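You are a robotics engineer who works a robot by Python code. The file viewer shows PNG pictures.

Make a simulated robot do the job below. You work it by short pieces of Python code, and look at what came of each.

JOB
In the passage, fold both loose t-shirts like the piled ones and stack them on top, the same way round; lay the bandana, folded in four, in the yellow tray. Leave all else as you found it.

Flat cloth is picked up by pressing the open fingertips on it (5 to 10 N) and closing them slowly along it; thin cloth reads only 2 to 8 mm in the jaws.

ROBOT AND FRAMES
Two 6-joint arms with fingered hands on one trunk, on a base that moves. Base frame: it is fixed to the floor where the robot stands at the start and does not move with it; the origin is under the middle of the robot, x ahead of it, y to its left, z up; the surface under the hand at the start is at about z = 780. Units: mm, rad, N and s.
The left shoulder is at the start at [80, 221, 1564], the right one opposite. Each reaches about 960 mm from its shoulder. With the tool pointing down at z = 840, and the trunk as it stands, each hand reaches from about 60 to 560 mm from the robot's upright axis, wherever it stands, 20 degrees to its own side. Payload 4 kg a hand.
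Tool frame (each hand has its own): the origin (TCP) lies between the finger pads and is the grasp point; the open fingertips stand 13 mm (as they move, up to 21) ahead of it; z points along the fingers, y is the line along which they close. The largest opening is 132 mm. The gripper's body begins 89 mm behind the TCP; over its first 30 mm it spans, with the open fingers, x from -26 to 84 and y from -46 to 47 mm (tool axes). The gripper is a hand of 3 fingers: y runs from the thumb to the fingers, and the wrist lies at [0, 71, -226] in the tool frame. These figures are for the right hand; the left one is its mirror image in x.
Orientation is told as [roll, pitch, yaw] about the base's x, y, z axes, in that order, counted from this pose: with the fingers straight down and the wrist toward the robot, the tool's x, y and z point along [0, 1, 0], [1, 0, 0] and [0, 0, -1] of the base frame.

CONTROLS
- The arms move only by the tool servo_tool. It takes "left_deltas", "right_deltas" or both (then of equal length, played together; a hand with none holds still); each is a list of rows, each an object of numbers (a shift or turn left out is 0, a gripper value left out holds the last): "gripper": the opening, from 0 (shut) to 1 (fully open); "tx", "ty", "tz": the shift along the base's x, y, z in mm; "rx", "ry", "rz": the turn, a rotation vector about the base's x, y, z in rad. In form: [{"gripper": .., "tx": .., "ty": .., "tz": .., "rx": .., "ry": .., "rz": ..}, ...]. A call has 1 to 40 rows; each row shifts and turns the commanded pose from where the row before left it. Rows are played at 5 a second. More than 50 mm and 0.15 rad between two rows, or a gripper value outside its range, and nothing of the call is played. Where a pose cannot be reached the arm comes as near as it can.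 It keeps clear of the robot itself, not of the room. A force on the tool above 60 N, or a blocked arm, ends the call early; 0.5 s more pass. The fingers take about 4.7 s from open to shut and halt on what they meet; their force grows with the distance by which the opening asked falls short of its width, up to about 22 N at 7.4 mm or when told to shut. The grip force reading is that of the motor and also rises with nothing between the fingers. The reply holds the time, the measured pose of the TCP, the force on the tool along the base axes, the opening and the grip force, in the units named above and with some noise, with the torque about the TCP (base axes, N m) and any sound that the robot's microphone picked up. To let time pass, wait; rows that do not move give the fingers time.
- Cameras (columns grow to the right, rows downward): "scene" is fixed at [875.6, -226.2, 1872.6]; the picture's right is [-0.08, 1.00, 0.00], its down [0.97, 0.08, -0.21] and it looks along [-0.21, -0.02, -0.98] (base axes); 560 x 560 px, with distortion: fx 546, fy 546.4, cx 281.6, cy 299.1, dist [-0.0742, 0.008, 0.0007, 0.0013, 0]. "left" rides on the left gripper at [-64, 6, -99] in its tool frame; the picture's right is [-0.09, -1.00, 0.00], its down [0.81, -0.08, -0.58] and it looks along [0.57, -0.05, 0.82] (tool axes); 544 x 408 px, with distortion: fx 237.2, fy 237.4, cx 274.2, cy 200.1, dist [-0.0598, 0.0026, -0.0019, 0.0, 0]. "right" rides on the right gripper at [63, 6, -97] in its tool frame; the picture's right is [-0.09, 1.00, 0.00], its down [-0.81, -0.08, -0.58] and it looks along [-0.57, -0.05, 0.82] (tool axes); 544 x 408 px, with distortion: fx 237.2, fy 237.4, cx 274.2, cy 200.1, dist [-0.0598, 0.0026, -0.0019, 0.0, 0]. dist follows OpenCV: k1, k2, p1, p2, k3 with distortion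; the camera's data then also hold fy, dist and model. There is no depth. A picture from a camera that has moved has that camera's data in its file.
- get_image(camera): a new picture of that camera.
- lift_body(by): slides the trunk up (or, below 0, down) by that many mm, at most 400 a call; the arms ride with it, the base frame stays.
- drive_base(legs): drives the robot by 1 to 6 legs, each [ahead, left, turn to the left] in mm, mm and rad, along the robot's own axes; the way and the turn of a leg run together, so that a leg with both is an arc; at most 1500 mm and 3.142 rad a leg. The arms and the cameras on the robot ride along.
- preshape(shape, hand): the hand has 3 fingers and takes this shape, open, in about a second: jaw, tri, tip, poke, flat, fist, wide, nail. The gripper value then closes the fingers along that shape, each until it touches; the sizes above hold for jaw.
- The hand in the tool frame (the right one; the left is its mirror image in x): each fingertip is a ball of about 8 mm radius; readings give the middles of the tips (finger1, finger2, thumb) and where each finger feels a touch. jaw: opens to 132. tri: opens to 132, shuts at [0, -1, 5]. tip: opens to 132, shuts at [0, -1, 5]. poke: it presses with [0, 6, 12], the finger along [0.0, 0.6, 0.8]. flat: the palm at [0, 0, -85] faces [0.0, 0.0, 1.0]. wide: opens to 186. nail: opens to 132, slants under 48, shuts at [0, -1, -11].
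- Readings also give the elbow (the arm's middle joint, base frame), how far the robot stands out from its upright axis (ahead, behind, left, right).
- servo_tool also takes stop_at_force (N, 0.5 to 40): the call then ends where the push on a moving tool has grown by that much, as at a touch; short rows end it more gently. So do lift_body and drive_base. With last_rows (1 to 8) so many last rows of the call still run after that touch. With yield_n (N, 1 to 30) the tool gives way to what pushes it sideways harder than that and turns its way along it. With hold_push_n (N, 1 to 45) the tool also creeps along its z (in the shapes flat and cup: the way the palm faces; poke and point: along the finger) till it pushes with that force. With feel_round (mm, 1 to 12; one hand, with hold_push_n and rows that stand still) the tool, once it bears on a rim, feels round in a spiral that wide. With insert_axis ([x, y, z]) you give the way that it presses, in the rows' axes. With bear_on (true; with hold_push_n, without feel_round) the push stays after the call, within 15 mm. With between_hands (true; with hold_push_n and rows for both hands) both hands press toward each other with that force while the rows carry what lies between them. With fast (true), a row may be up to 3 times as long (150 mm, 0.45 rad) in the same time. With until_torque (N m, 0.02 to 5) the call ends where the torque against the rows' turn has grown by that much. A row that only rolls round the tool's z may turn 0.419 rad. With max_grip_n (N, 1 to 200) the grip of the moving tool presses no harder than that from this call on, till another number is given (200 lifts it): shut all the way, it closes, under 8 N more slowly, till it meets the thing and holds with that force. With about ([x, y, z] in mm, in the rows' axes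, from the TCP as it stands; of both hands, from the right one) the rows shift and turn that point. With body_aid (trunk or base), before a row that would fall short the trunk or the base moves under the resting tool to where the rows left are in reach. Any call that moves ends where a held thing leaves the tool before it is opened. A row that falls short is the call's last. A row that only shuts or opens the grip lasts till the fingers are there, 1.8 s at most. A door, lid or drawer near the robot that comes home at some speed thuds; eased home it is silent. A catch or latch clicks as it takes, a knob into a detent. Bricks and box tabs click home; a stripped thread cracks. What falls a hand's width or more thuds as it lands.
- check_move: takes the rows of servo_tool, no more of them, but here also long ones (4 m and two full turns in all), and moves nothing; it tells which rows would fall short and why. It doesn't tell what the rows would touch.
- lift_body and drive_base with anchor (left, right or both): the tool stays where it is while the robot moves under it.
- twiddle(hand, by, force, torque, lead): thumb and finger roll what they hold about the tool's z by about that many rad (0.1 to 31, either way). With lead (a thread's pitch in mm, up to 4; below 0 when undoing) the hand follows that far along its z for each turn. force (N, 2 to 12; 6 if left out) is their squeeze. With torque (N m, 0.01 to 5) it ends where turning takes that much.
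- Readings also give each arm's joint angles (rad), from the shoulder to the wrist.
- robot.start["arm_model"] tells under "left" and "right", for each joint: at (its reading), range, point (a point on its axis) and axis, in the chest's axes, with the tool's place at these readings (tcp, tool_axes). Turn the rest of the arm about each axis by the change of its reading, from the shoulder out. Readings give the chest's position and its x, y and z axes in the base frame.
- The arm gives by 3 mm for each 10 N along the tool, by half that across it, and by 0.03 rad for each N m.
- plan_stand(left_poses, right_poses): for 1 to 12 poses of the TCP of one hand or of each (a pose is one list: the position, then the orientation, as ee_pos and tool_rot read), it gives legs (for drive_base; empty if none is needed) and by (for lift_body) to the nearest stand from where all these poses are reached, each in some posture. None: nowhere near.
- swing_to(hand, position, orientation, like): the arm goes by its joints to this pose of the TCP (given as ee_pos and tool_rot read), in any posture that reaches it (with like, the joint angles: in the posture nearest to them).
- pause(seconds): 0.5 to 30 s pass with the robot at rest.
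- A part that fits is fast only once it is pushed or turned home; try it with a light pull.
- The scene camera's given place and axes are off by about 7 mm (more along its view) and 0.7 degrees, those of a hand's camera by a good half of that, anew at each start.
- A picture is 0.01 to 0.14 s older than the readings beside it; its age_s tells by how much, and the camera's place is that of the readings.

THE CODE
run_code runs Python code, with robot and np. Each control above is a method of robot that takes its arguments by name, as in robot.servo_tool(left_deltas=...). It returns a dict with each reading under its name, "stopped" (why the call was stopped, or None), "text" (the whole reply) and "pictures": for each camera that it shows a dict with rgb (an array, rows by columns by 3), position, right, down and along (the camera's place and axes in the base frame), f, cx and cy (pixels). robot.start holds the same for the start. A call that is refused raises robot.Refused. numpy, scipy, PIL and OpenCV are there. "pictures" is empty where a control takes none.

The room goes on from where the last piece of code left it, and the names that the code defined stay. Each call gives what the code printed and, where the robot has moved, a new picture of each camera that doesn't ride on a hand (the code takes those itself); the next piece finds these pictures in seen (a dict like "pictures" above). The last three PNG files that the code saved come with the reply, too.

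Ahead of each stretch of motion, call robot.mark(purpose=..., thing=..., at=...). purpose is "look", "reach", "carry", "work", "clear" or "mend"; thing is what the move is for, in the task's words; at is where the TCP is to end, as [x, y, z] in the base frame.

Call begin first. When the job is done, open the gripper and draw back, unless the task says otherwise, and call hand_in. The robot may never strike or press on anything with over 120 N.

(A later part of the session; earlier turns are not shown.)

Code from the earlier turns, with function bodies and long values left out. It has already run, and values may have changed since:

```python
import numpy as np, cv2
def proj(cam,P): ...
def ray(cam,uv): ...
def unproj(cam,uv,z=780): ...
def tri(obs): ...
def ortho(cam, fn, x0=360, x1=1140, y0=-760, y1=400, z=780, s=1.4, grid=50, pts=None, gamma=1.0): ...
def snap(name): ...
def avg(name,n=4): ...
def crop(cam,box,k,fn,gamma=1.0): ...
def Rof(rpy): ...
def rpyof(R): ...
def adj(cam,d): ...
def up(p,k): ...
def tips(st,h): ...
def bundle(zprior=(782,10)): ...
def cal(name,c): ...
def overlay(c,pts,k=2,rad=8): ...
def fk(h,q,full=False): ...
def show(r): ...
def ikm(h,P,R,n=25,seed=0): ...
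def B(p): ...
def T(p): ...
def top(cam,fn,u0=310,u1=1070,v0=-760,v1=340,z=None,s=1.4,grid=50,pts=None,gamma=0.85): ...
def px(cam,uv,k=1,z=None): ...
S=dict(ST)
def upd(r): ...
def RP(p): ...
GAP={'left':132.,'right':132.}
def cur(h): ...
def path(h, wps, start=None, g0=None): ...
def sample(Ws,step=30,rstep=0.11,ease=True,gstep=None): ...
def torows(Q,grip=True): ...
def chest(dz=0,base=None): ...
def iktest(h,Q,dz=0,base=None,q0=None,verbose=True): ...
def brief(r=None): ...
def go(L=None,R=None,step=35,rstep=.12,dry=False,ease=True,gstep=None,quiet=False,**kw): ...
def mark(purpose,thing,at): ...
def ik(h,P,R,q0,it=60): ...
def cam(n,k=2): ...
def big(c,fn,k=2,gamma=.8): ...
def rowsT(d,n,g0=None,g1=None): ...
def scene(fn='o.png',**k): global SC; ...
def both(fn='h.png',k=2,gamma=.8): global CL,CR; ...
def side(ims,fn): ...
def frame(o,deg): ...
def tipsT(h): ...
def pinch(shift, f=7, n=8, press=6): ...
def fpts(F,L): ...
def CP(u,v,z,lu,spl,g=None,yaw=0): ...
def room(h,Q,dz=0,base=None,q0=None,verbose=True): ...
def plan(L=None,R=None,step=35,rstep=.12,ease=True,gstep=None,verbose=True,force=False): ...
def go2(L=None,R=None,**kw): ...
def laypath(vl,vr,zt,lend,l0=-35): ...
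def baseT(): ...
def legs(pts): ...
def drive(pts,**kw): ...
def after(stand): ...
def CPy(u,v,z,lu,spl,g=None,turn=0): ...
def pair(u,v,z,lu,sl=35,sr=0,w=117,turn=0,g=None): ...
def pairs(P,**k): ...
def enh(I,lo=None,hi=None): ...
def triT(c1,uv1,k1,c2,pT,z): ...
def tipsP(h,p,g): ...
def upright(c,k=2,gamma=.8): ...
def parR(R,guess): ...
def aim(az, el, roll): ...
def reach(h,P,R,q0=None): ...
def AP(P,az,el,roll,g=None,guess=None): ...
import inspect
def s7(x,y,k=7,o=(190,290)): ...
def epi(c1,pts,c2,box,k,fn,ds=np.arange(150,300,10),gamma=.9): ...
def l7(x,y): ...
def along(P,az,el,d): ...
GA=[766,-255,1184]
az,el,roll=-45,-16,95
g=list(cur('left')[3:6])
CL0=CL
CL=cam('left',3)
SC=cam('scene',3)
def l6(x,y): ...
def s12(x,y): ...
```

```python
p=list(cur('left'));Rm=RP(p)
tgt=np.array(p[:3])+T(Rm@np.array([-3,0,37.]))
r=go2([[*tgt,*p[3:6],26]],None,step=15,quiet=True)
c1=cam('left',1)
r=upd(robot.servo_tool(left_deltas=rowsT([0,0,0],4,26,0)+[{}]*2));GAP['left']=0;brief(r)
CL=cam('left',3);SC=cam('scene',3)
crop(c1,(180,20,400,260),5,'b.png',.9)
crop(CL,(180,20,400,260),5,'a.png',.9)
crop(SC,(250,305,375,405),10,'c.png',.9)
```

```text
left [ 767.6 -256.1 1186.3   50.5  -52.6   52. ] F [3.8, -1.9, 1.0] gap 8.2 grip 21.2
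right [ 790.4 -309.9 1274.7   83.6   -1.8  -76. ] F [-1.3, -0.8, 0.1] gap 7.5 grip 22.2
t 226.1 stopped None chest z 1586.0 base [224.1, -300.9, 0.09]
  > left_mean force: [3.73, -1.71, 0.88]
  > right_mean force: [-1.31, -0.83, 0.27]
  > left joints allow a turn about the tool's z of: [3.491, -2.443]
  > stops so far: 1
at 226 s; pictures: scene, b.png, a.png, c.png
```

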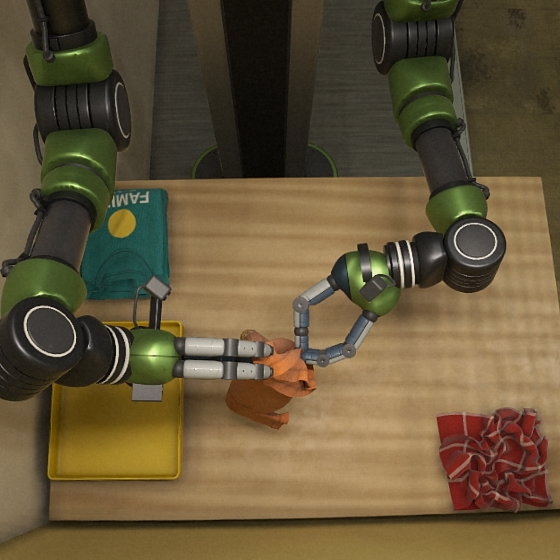

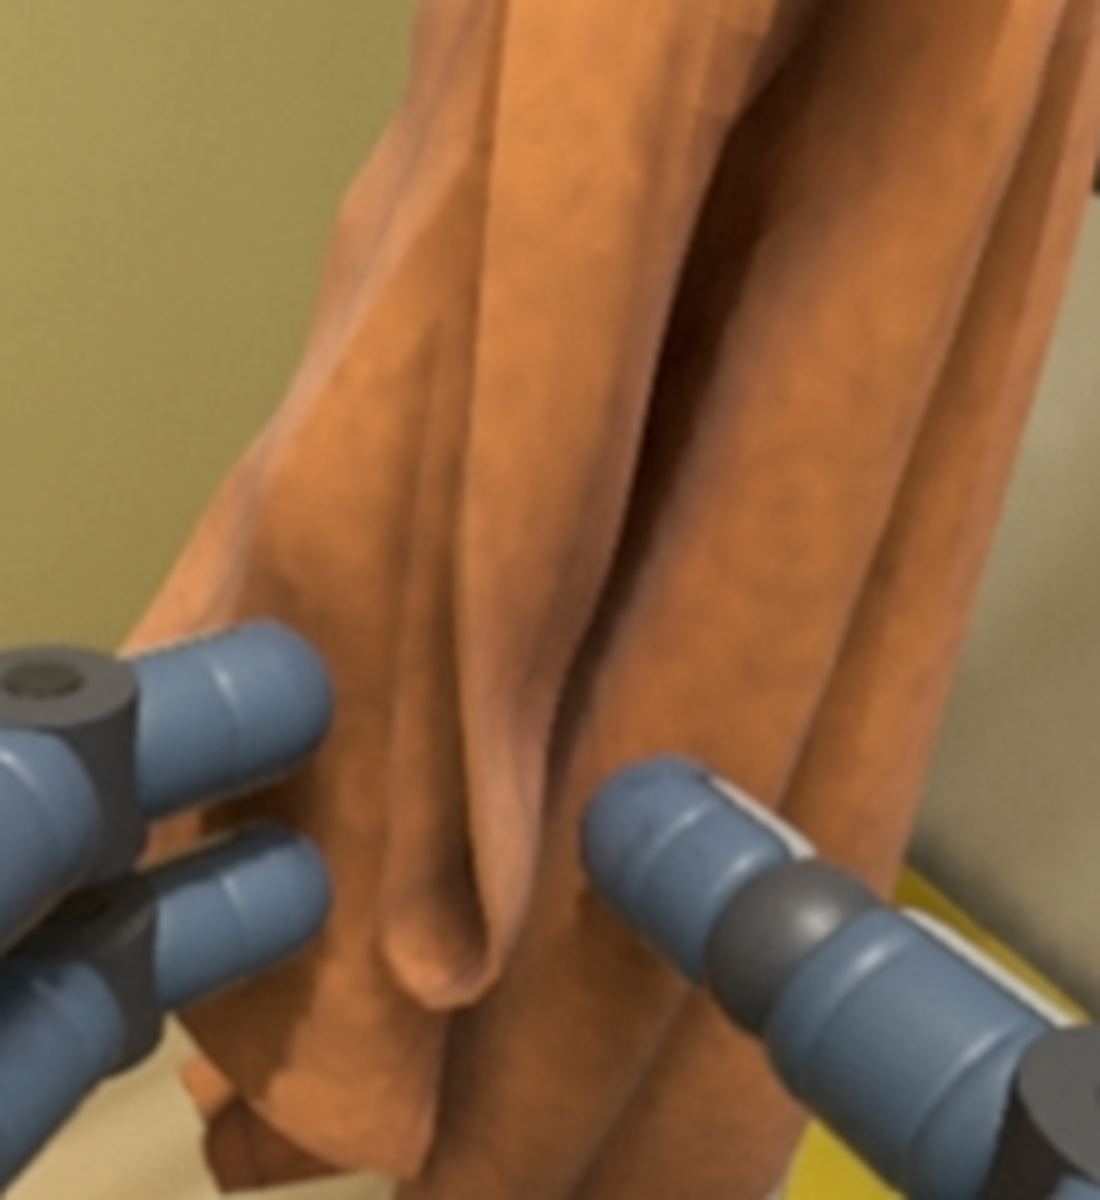

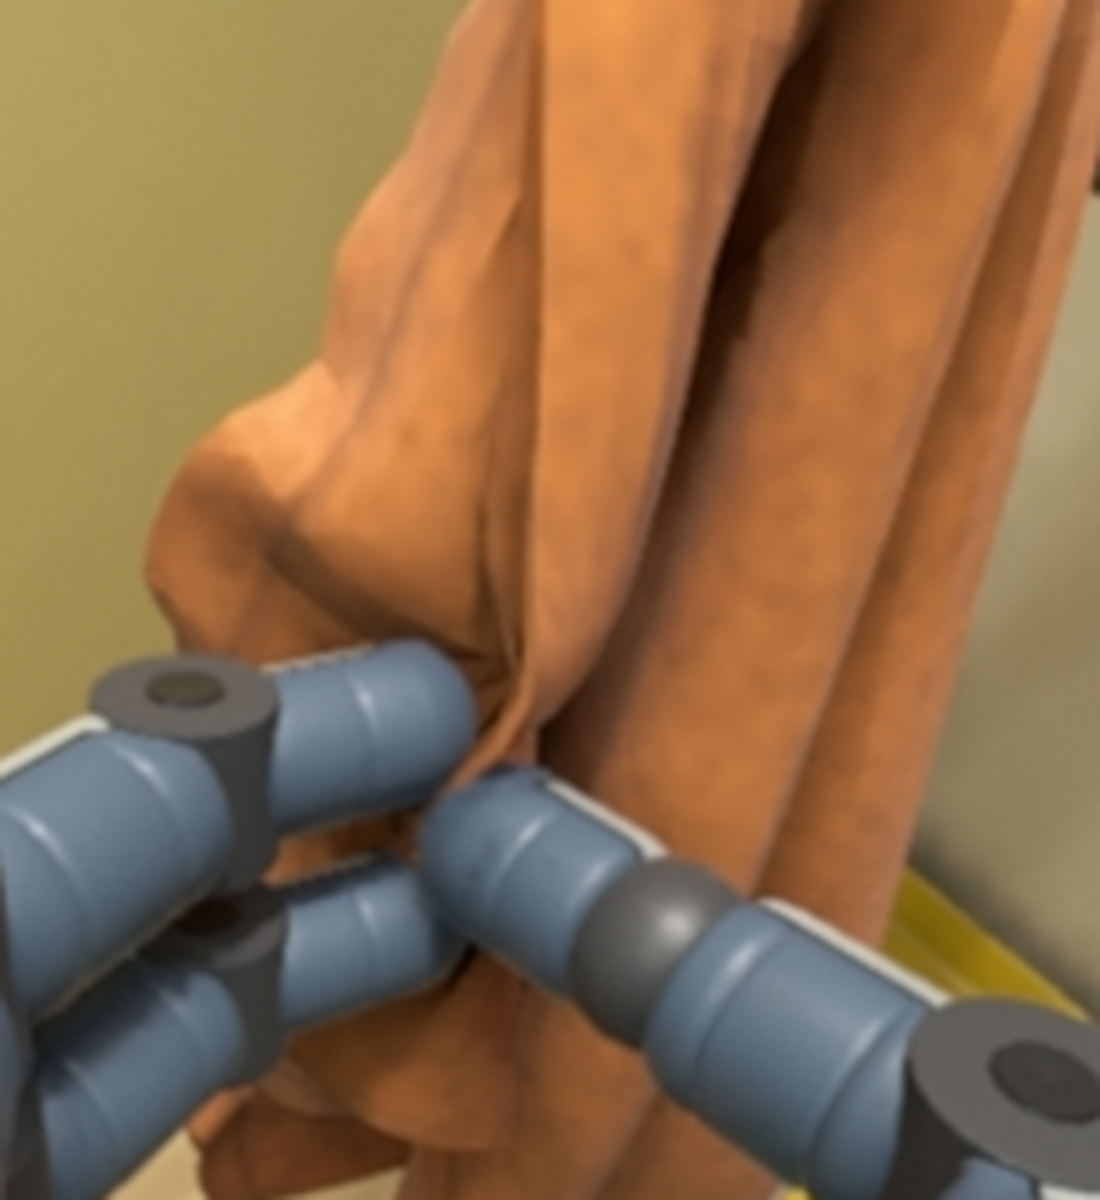

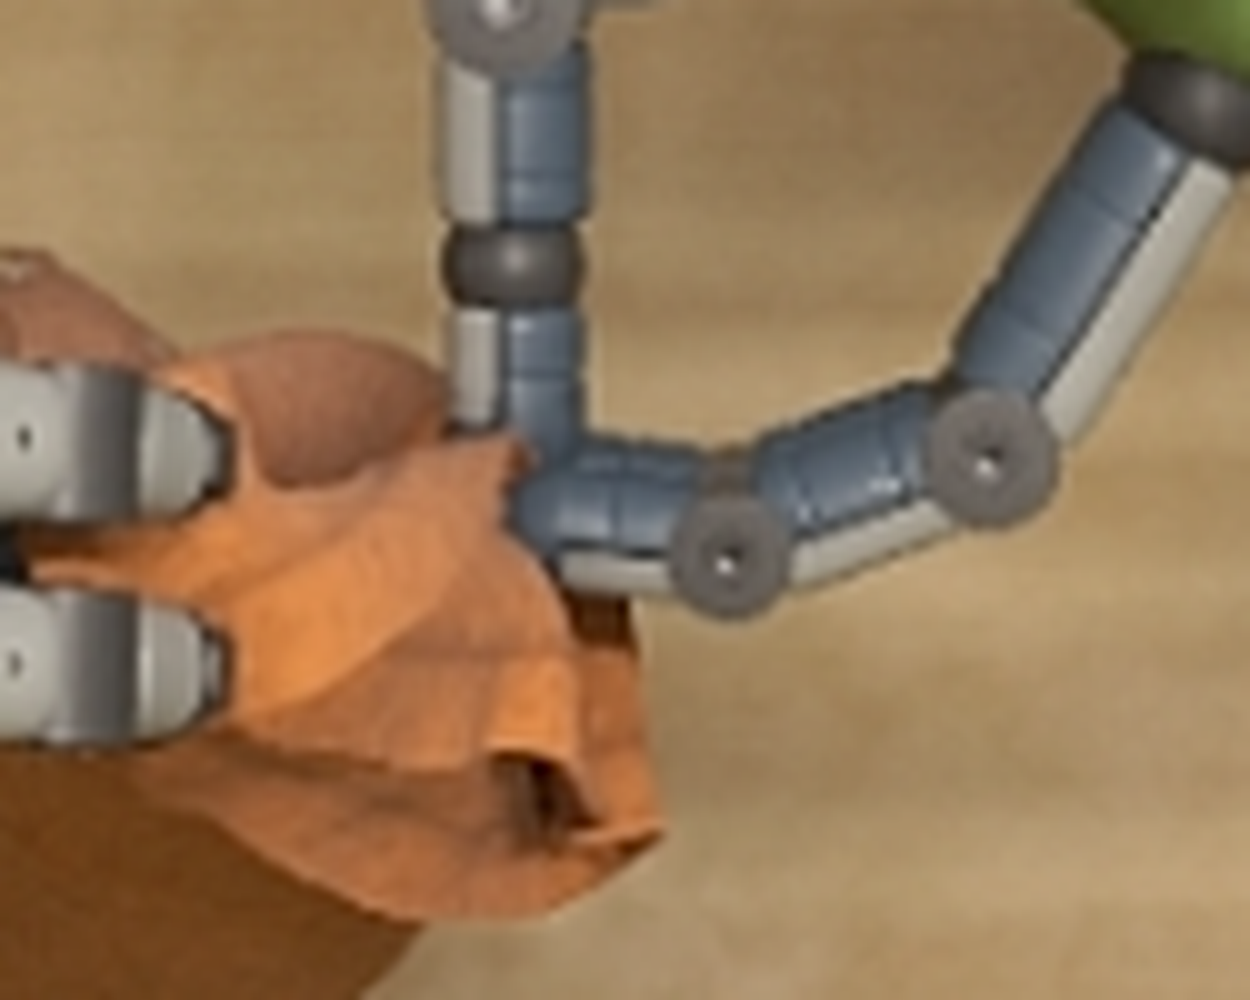

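```python
mark('work','orange t-shirt hem corner',[735,-222,1240])
p=list(cur('left'))
r=go2([[750,-236,1208,*p[3:6],None],[735,-222,1240,*p[3:6],None]],None,step=20)
CL=cam('left',3);SC=cam('scene',3);CR=cam('right',2)
crop(CL,(140,20,420,320),4,'a.png',.9)
crop(SC,(240,285,395,425),8,'c.png',.9)
big(CR,'b.png',2)
```

```text
left [ 735.3 -222.5 1239.9   50.5  -52.5   51.9] F [4.7, -1.9, 0.2] gap 8.2 grip 22.2
right [ 790.4 -309.8 1274.7   83.7   -1.7  -76. ] F [-1.3, -0.8, 0.4] gap 7.5 grip 21.8
t 228.1 stopped None chest z 1586.0 base [224.1, -300.9, 0.09]
  > left joints allow a turn about the tool's z of: [3.491, -2.269]
  > stops so far: 1
at 231 s; pictures: scene, a.png, c.png, b.png
```

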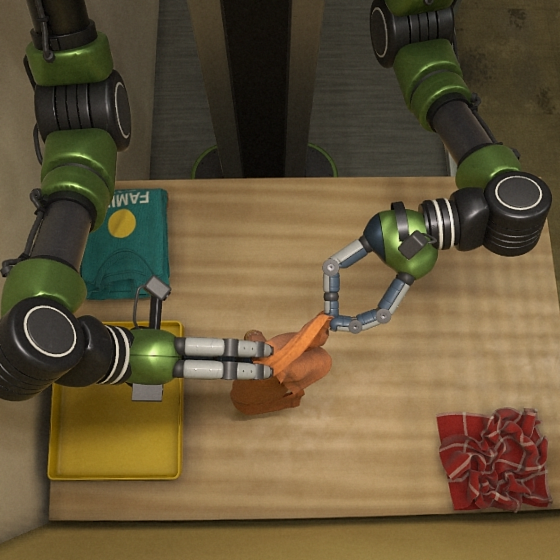

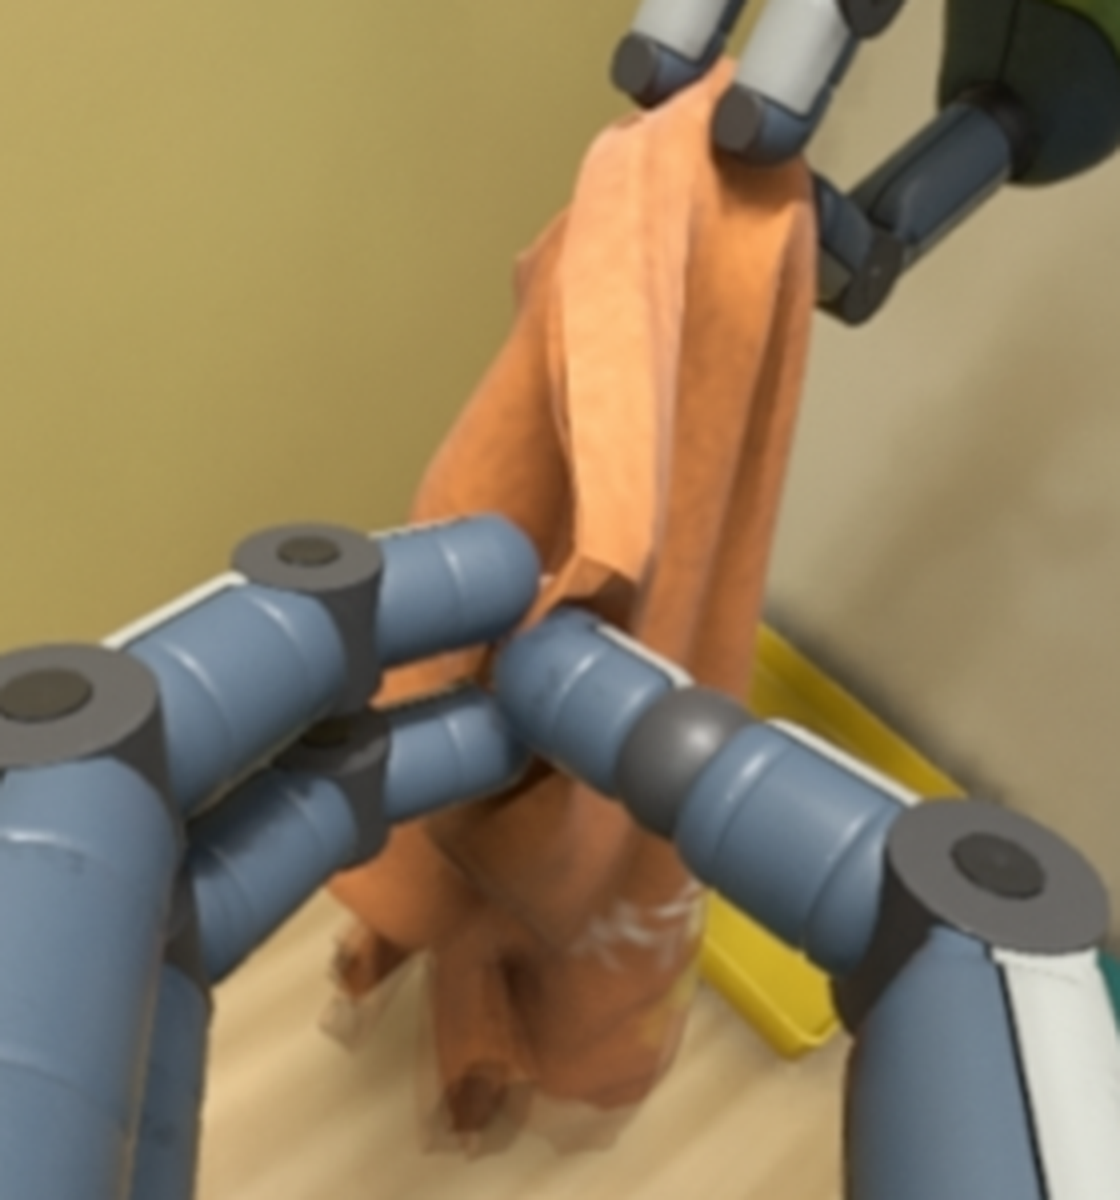

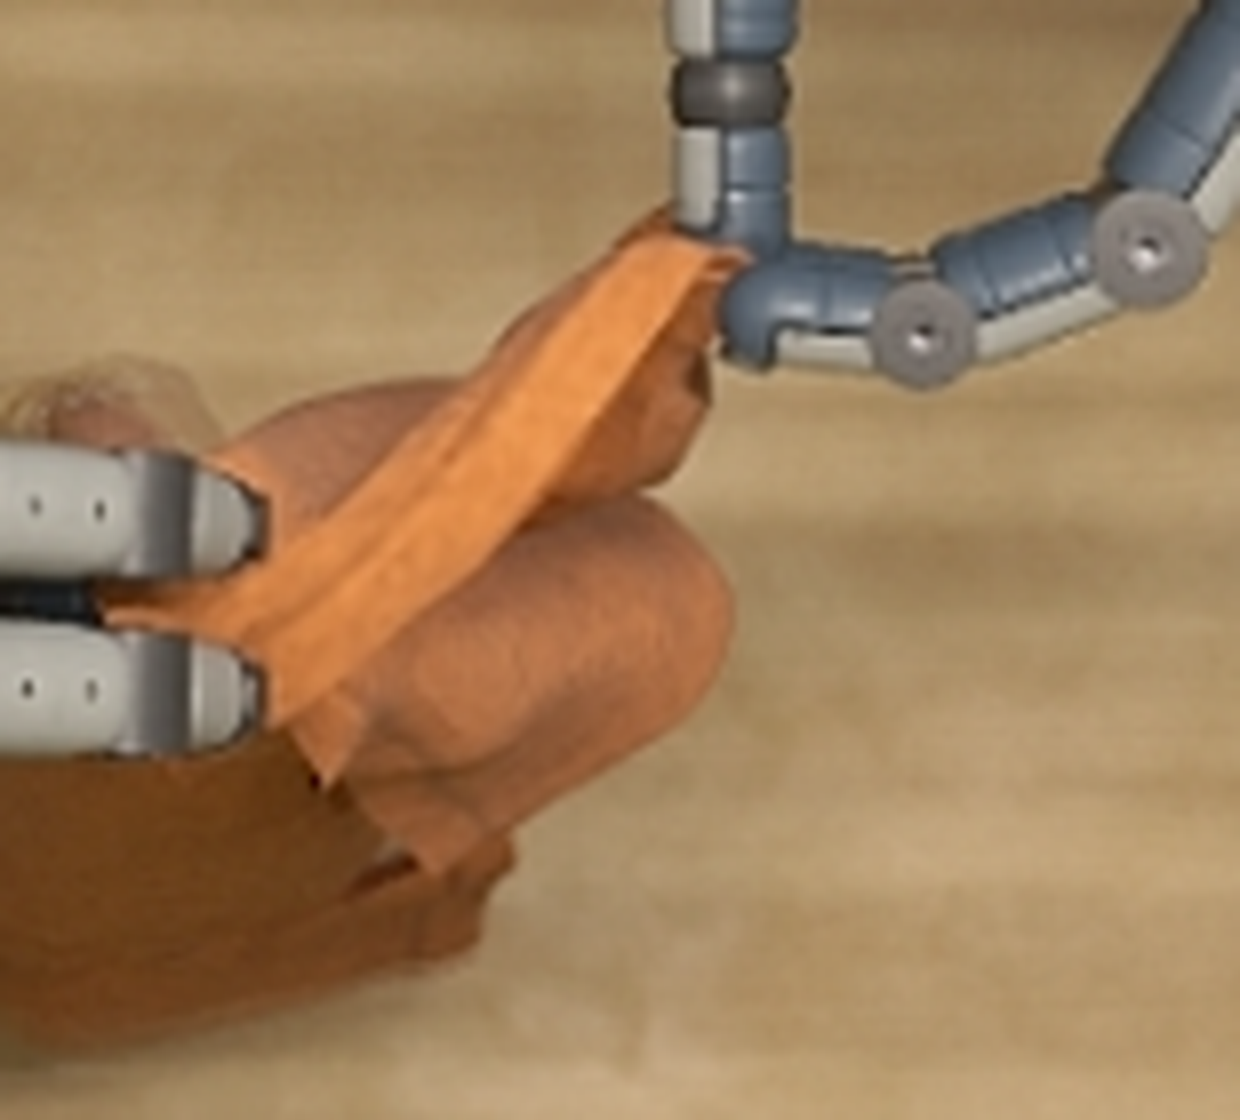

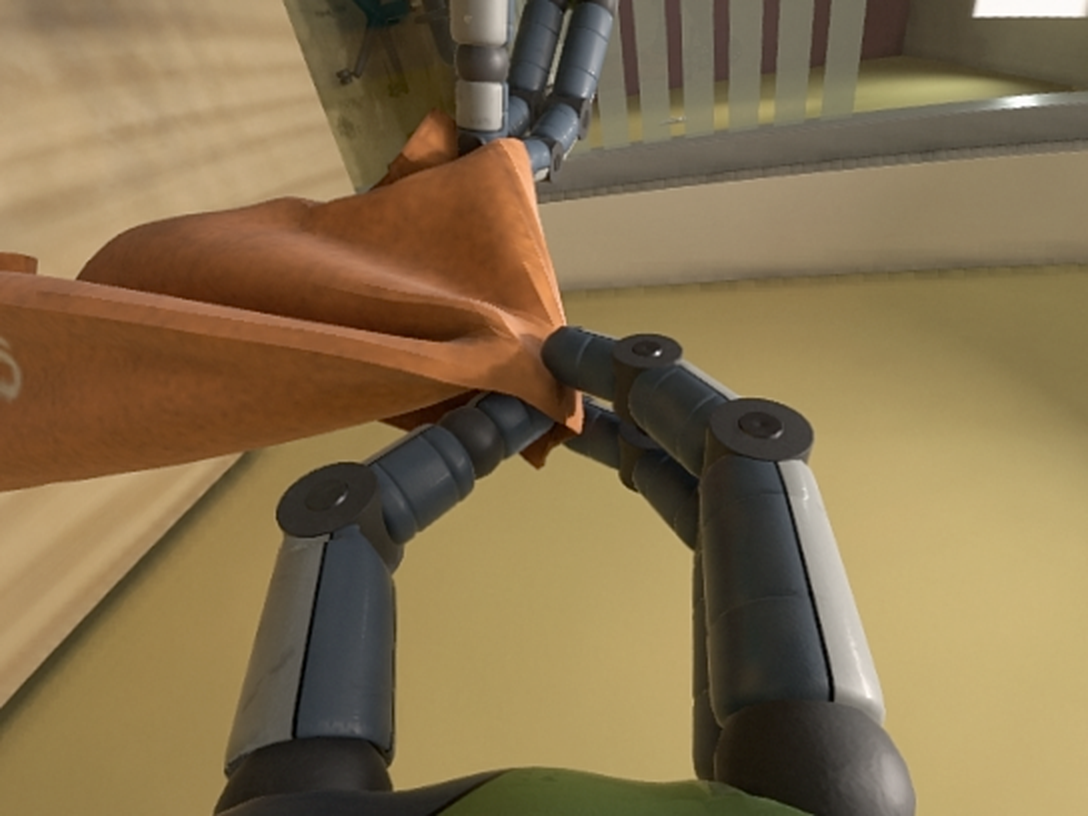

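```python
gl=list(cur('left')[3:6]);gr=list(cur('right')[3:6])
L1=AP([772,-206,1285],-30,-18,20,None,gl);L2=AP([790,-165,1325],-18,-18,0,None,L1[3:6])
print(np.round(L1[3:6]),np.round(L2[3:6]))
R1=[*cur('right')[:6],32];R1[1]-=12
R2=AP([785,-375,1220],85,-14,-35,32,gr);R3=AP([775,-345,1055],80,-10,-88,30,R2[3:6])
print(np.round(R2[3:6]),np.round(R3[3:6]))
plan([L1,L1,L2,L2],[list(cur('right')[:6])+[None],R1,R2,R3])
```

```text
[-10. -62.  36.] [-18. -68.  22.]
[ 50.  -7. -76.] [ -8. -14. -79.]
43 rows right hand would fall short: row 13, 14, 15, 16, 17, 18, 19, 20, 21, 22 (row 13: joint 5 at its end (1 is at the shoulder); short by 24.0 mm and 0.157 rad; another posture of the arm reaches the last pose; with body_aid the robot looks for a place from which the rows are in reach)
left OK bad [] elbow v -100..-89 u 305..364 z>1208 | wrist v -105..-19 u 607..631 z>1297 | cam v>-227 | j3>1.96 j5<1.93 j6<0.60
right OK bad [(24, 2, np.float64(0.01)), (25, 8, np.float64(0.04)), (26, 16, np.float64(0.07)), (27, 23, np.float64(0.1)), (28, 30, np.float64(0.13)), (29, 35, np.float64(0.16)), (30, 38, np.float64(0.17)), (31, 39, np.float64(0.17)), (32, 39, np.float64(0.17)), (33, 39, np.float64(0.17)), (34, 38, np.float64(0.16)), (35, 36, np.float64(0.16)), (36, 33, np.float64(0.14)), (37, 30, np.float64(0.13)), (38, 26, np.float64(0.11)), (39, 21, np.float64(0.09)), (40, 14, np.float64(0.06)), (41, 6, np.float64(0.03))] elbow v -559..-529 u 470..553 z>1262 | wrist v -592..-512 u 792..813 z>1097 | cam v>-454 | j3>0.21 j5<2.01 j6<1.14
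at 231 s; pictures: scene
```

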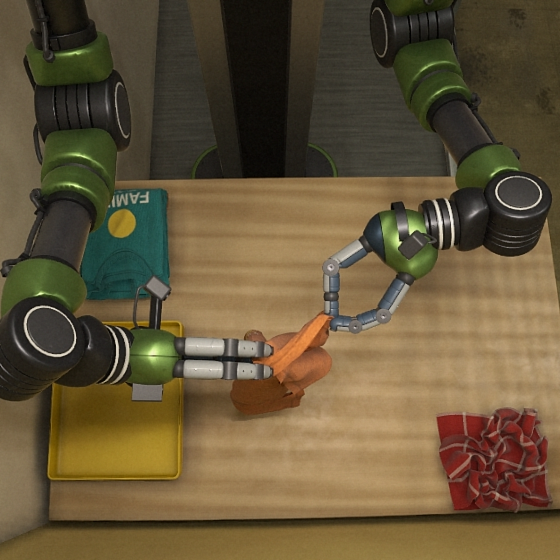

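```python
L1=AP([765,-208,1285],-30,-14,20,None,gl);L2=AP([755,-175,1325],-16,-10,0,None,L1[3:6])
R2=AP([752,-362,1225],66,-14,-30,32,gr);R3=AP([700,-325,1060],58,-12,-85,30,R2[3:6])
plan([L1,L1,L2,L2],[list(cur('right')[:6])+[None],R1,R2,R3])
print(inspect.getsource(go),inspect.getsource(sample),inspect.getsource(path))
```

```text
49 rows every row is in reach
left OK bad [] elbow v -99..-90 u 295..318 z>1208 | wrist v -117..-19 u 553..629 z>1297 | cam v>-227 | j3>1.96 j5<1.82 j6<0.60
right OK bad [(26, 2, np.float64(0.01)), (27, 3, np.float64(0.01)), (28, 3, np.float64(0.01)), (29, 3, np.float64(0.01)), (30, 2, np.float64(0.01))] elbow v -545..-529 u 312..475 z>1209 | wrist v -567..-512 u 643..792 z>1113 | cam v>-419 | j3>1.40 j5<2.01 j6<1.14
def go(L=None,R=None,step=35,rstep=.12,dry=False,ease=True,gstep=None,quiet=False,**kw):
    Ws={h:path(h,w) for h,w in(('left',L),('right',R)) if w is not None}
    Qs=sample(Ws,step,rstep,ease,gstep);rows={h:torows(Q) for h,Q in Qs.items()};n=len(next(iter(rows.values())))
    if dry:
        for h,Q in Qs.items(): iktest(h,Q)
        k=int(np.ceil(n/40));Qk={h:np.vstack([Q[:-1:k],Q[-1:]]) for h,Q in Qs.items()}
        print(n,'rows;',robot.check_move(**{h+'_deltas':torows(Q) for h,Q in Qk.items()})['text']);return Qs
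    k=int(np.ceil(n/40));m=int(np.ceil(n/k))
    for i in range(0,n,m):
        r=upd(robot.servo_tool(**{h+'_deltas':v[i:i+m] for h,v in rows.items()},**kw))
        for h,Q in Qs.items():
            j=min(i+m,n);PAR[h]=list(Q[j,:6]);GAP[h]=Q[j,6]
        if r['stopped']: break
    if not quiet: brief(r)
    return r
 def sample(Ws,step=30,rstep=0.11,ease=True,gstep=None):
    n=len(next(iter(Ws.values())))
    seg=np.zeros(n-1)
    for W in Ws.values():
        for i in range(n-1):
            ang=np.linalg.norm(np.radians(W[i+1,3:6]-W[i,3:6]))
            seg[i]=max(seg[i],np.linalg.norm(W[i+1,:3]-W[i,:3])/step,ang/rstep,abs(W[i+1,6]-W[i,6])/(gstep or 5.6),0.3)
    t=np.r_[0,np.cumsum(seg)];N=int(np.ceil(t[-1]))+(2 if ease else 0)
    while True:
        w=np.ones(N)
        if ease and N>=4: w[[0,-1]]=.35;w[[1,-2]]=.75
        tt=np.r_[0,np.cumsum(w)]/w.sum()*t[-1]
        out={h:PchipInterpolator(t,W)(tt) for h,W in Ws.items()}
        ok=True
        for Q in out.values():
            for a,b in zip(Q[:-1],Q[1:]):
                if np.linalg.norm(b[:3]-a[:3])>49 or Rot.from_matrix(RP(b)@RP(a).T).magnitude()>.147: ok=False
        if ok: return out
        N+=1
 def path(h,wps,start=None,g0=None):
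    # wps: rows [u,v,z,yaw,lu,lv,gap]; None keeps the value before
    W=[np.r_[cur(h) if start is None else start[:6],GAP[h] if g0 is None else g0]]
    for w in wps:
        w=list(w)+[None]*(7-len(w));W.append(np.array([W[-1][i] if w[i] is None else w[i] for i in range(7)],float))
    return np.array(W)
at 231 s; pictures: scene
```

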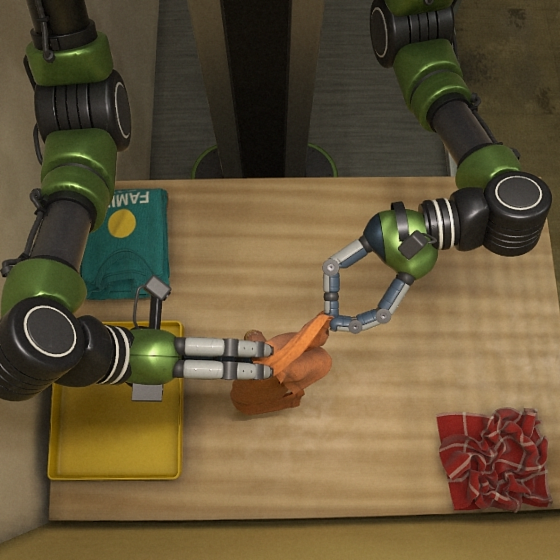

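```python
mark('work','orange t-shirt',L1)
r=go2([L1],None,quiet=True);print(S['left_finger_gap'],S['left_contact_force'],r['stopped'])
if S['left_finger_gap']>6:
    mark('reach','orange t-shirt hem corner',R3)
    R2=AP([748,-358,1225],63,-15,-30,32,gr)
    r=go2([L1,L2,L2],[R1,R2,R3])
    robot.pause(seconds=1.5)
    CL=cam('left',1);SC=cam('scene',2);CR=cam('right',1)
    big(CL,'a.png',2);big(CR,'b.png',3)
    crop(SC,(250,260,430,440),7,'c.png',.9)
```

```text
6.5 [4.3, -2.7, 1.2] None
left [ 755.  -175.4 1325.3  -16.3  -77.1   22.1] F [4.9, -2.5, 1.0] gap 6.5 grip 22.1
right [ 699.7 -325.5 1060.3  -27.2  -41.3  -65.9] F [-2.3, 0.2, 2.0] gap 30.9 grip 0.0
t 240.6 stopped None chest z 1586.0 base [224.1, -300.9, 0.09]
  > left joints allow a turn about the tool's z of: [2.618, -3.142]
  > right joints allow a turn about the tool's z of: [3.142, -2.793]
  > stops so far: 1
at 243 s; pictures: scene, a.png, b.png, c.png
```

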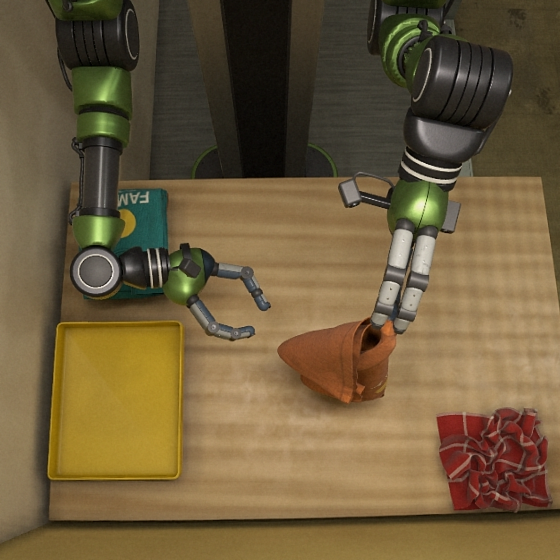

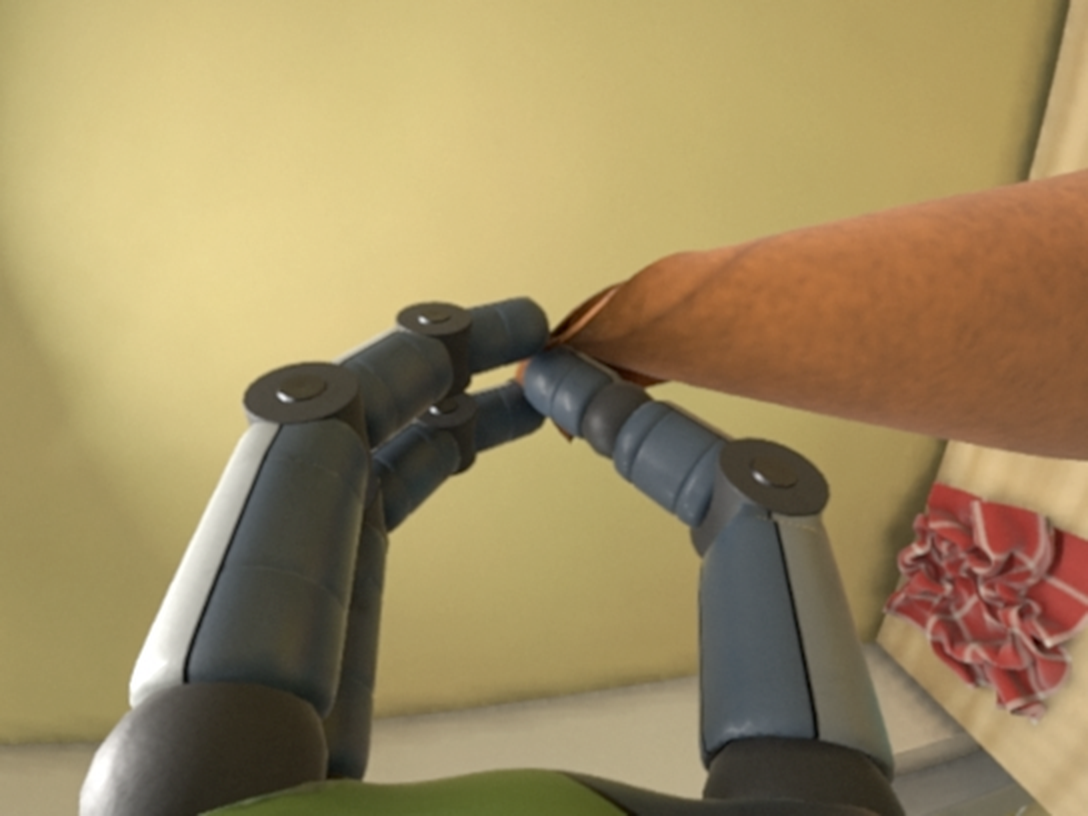

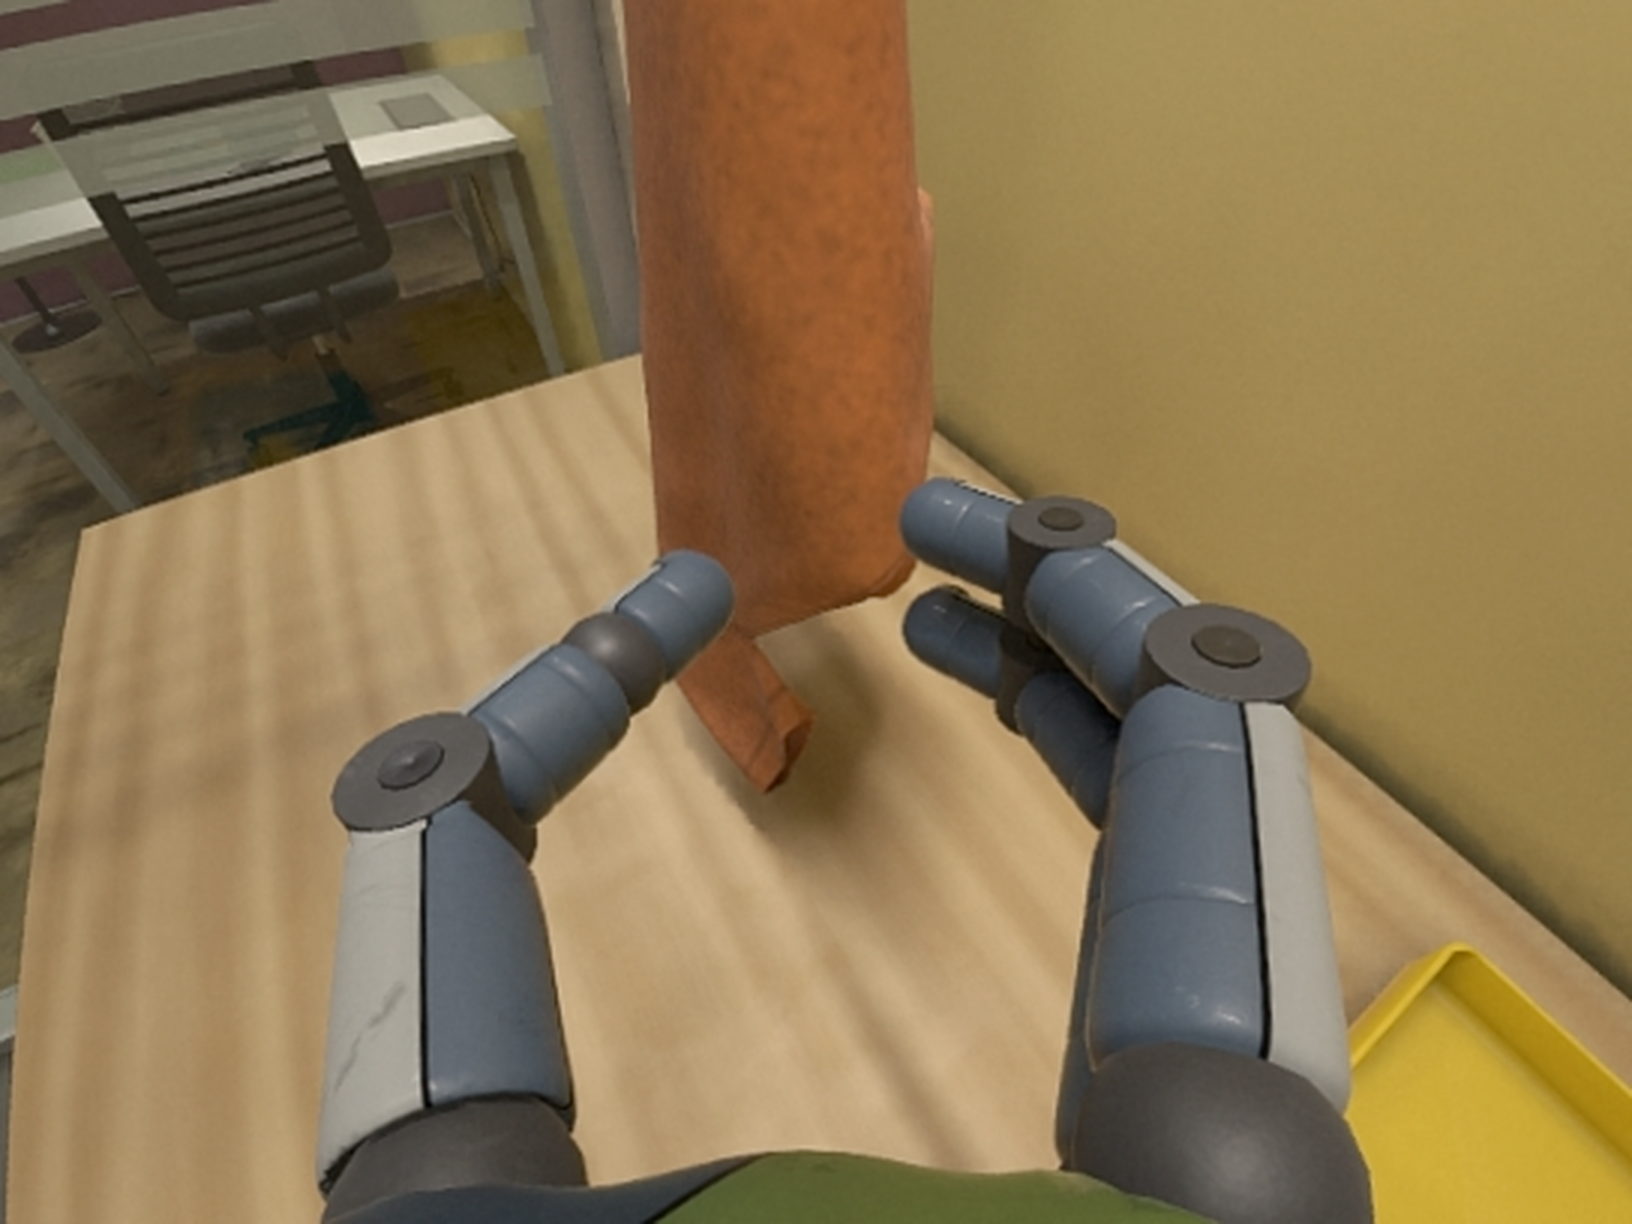

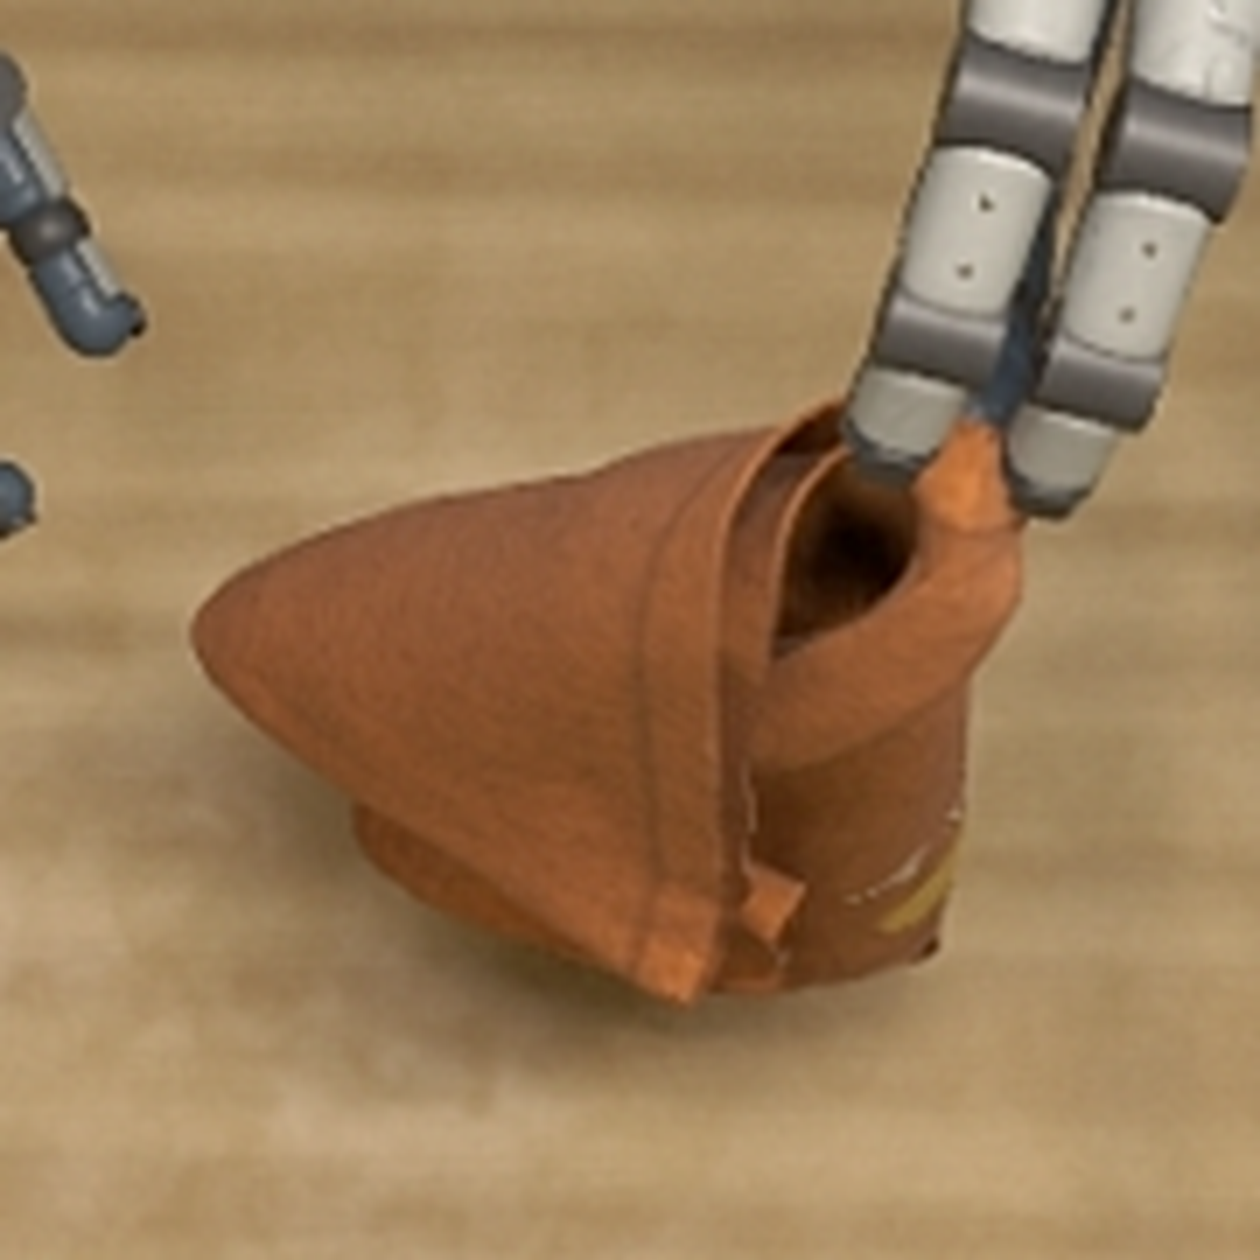

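```python
SC=cam('scene',3);CR=cam('right',3)
crop(CR,(190,0,350,280),5,'b.png',.8)
pts=[up(p,3) for p in[(930,200),(912,575),(885,597),(755,636),(810,720),(768,793),(905,10)]]
epi(CR,pts,SC,(265,305,405,420),11,'c.png',ds=np.arange(150,420,20))
for p in pts: print([T(np.array(CR['position'])+d*ray(CR,p)).round().tolist() for d in (210,250,290,330)])
```

```text
[[784.0, -244.0, 1092.0], [808.0, -215.0, 1080.0], [832.0, -185.0, 1068.0], [857.0, -156.0, 1056.0]]
[[755.0, -287.0, 1006.0], [773.0, -265.0, 978.0], [792.0, -244.0, 950.0], [811.0, -223.0, 922.0]]
[[746.0, -286.0, 1001.0], [763.0, -264.0, 972.0], [780.0, -243.0, 943.0], [797.0, -221.0, 914.0]]
[[709.0, -273.0, 994.0], [719.0, -249.0, 963.0], [729.0, -225.0, 933.0], [739.0, -201.0, 903.0]]
[[712.0, -298.0, 978.0], [723.0, -279.0, 945.0], [734.0, -259.0, 912.0], [745.0, -240.0, 878.0]]
[[693.0, -307.0, 968.0], [700.0, -289.0, 933.0], [707.0, -272.0, 898.0], [714.0, -254.0, 863.0]]
[[781.0, -232.0, 1131.0], [805.0, -200.0, 1126.0], [829.0, -169.0, 1122.0], [853.0, -137.0, 1118.0]]
at 243 s; pictures: b.png, c.png
```

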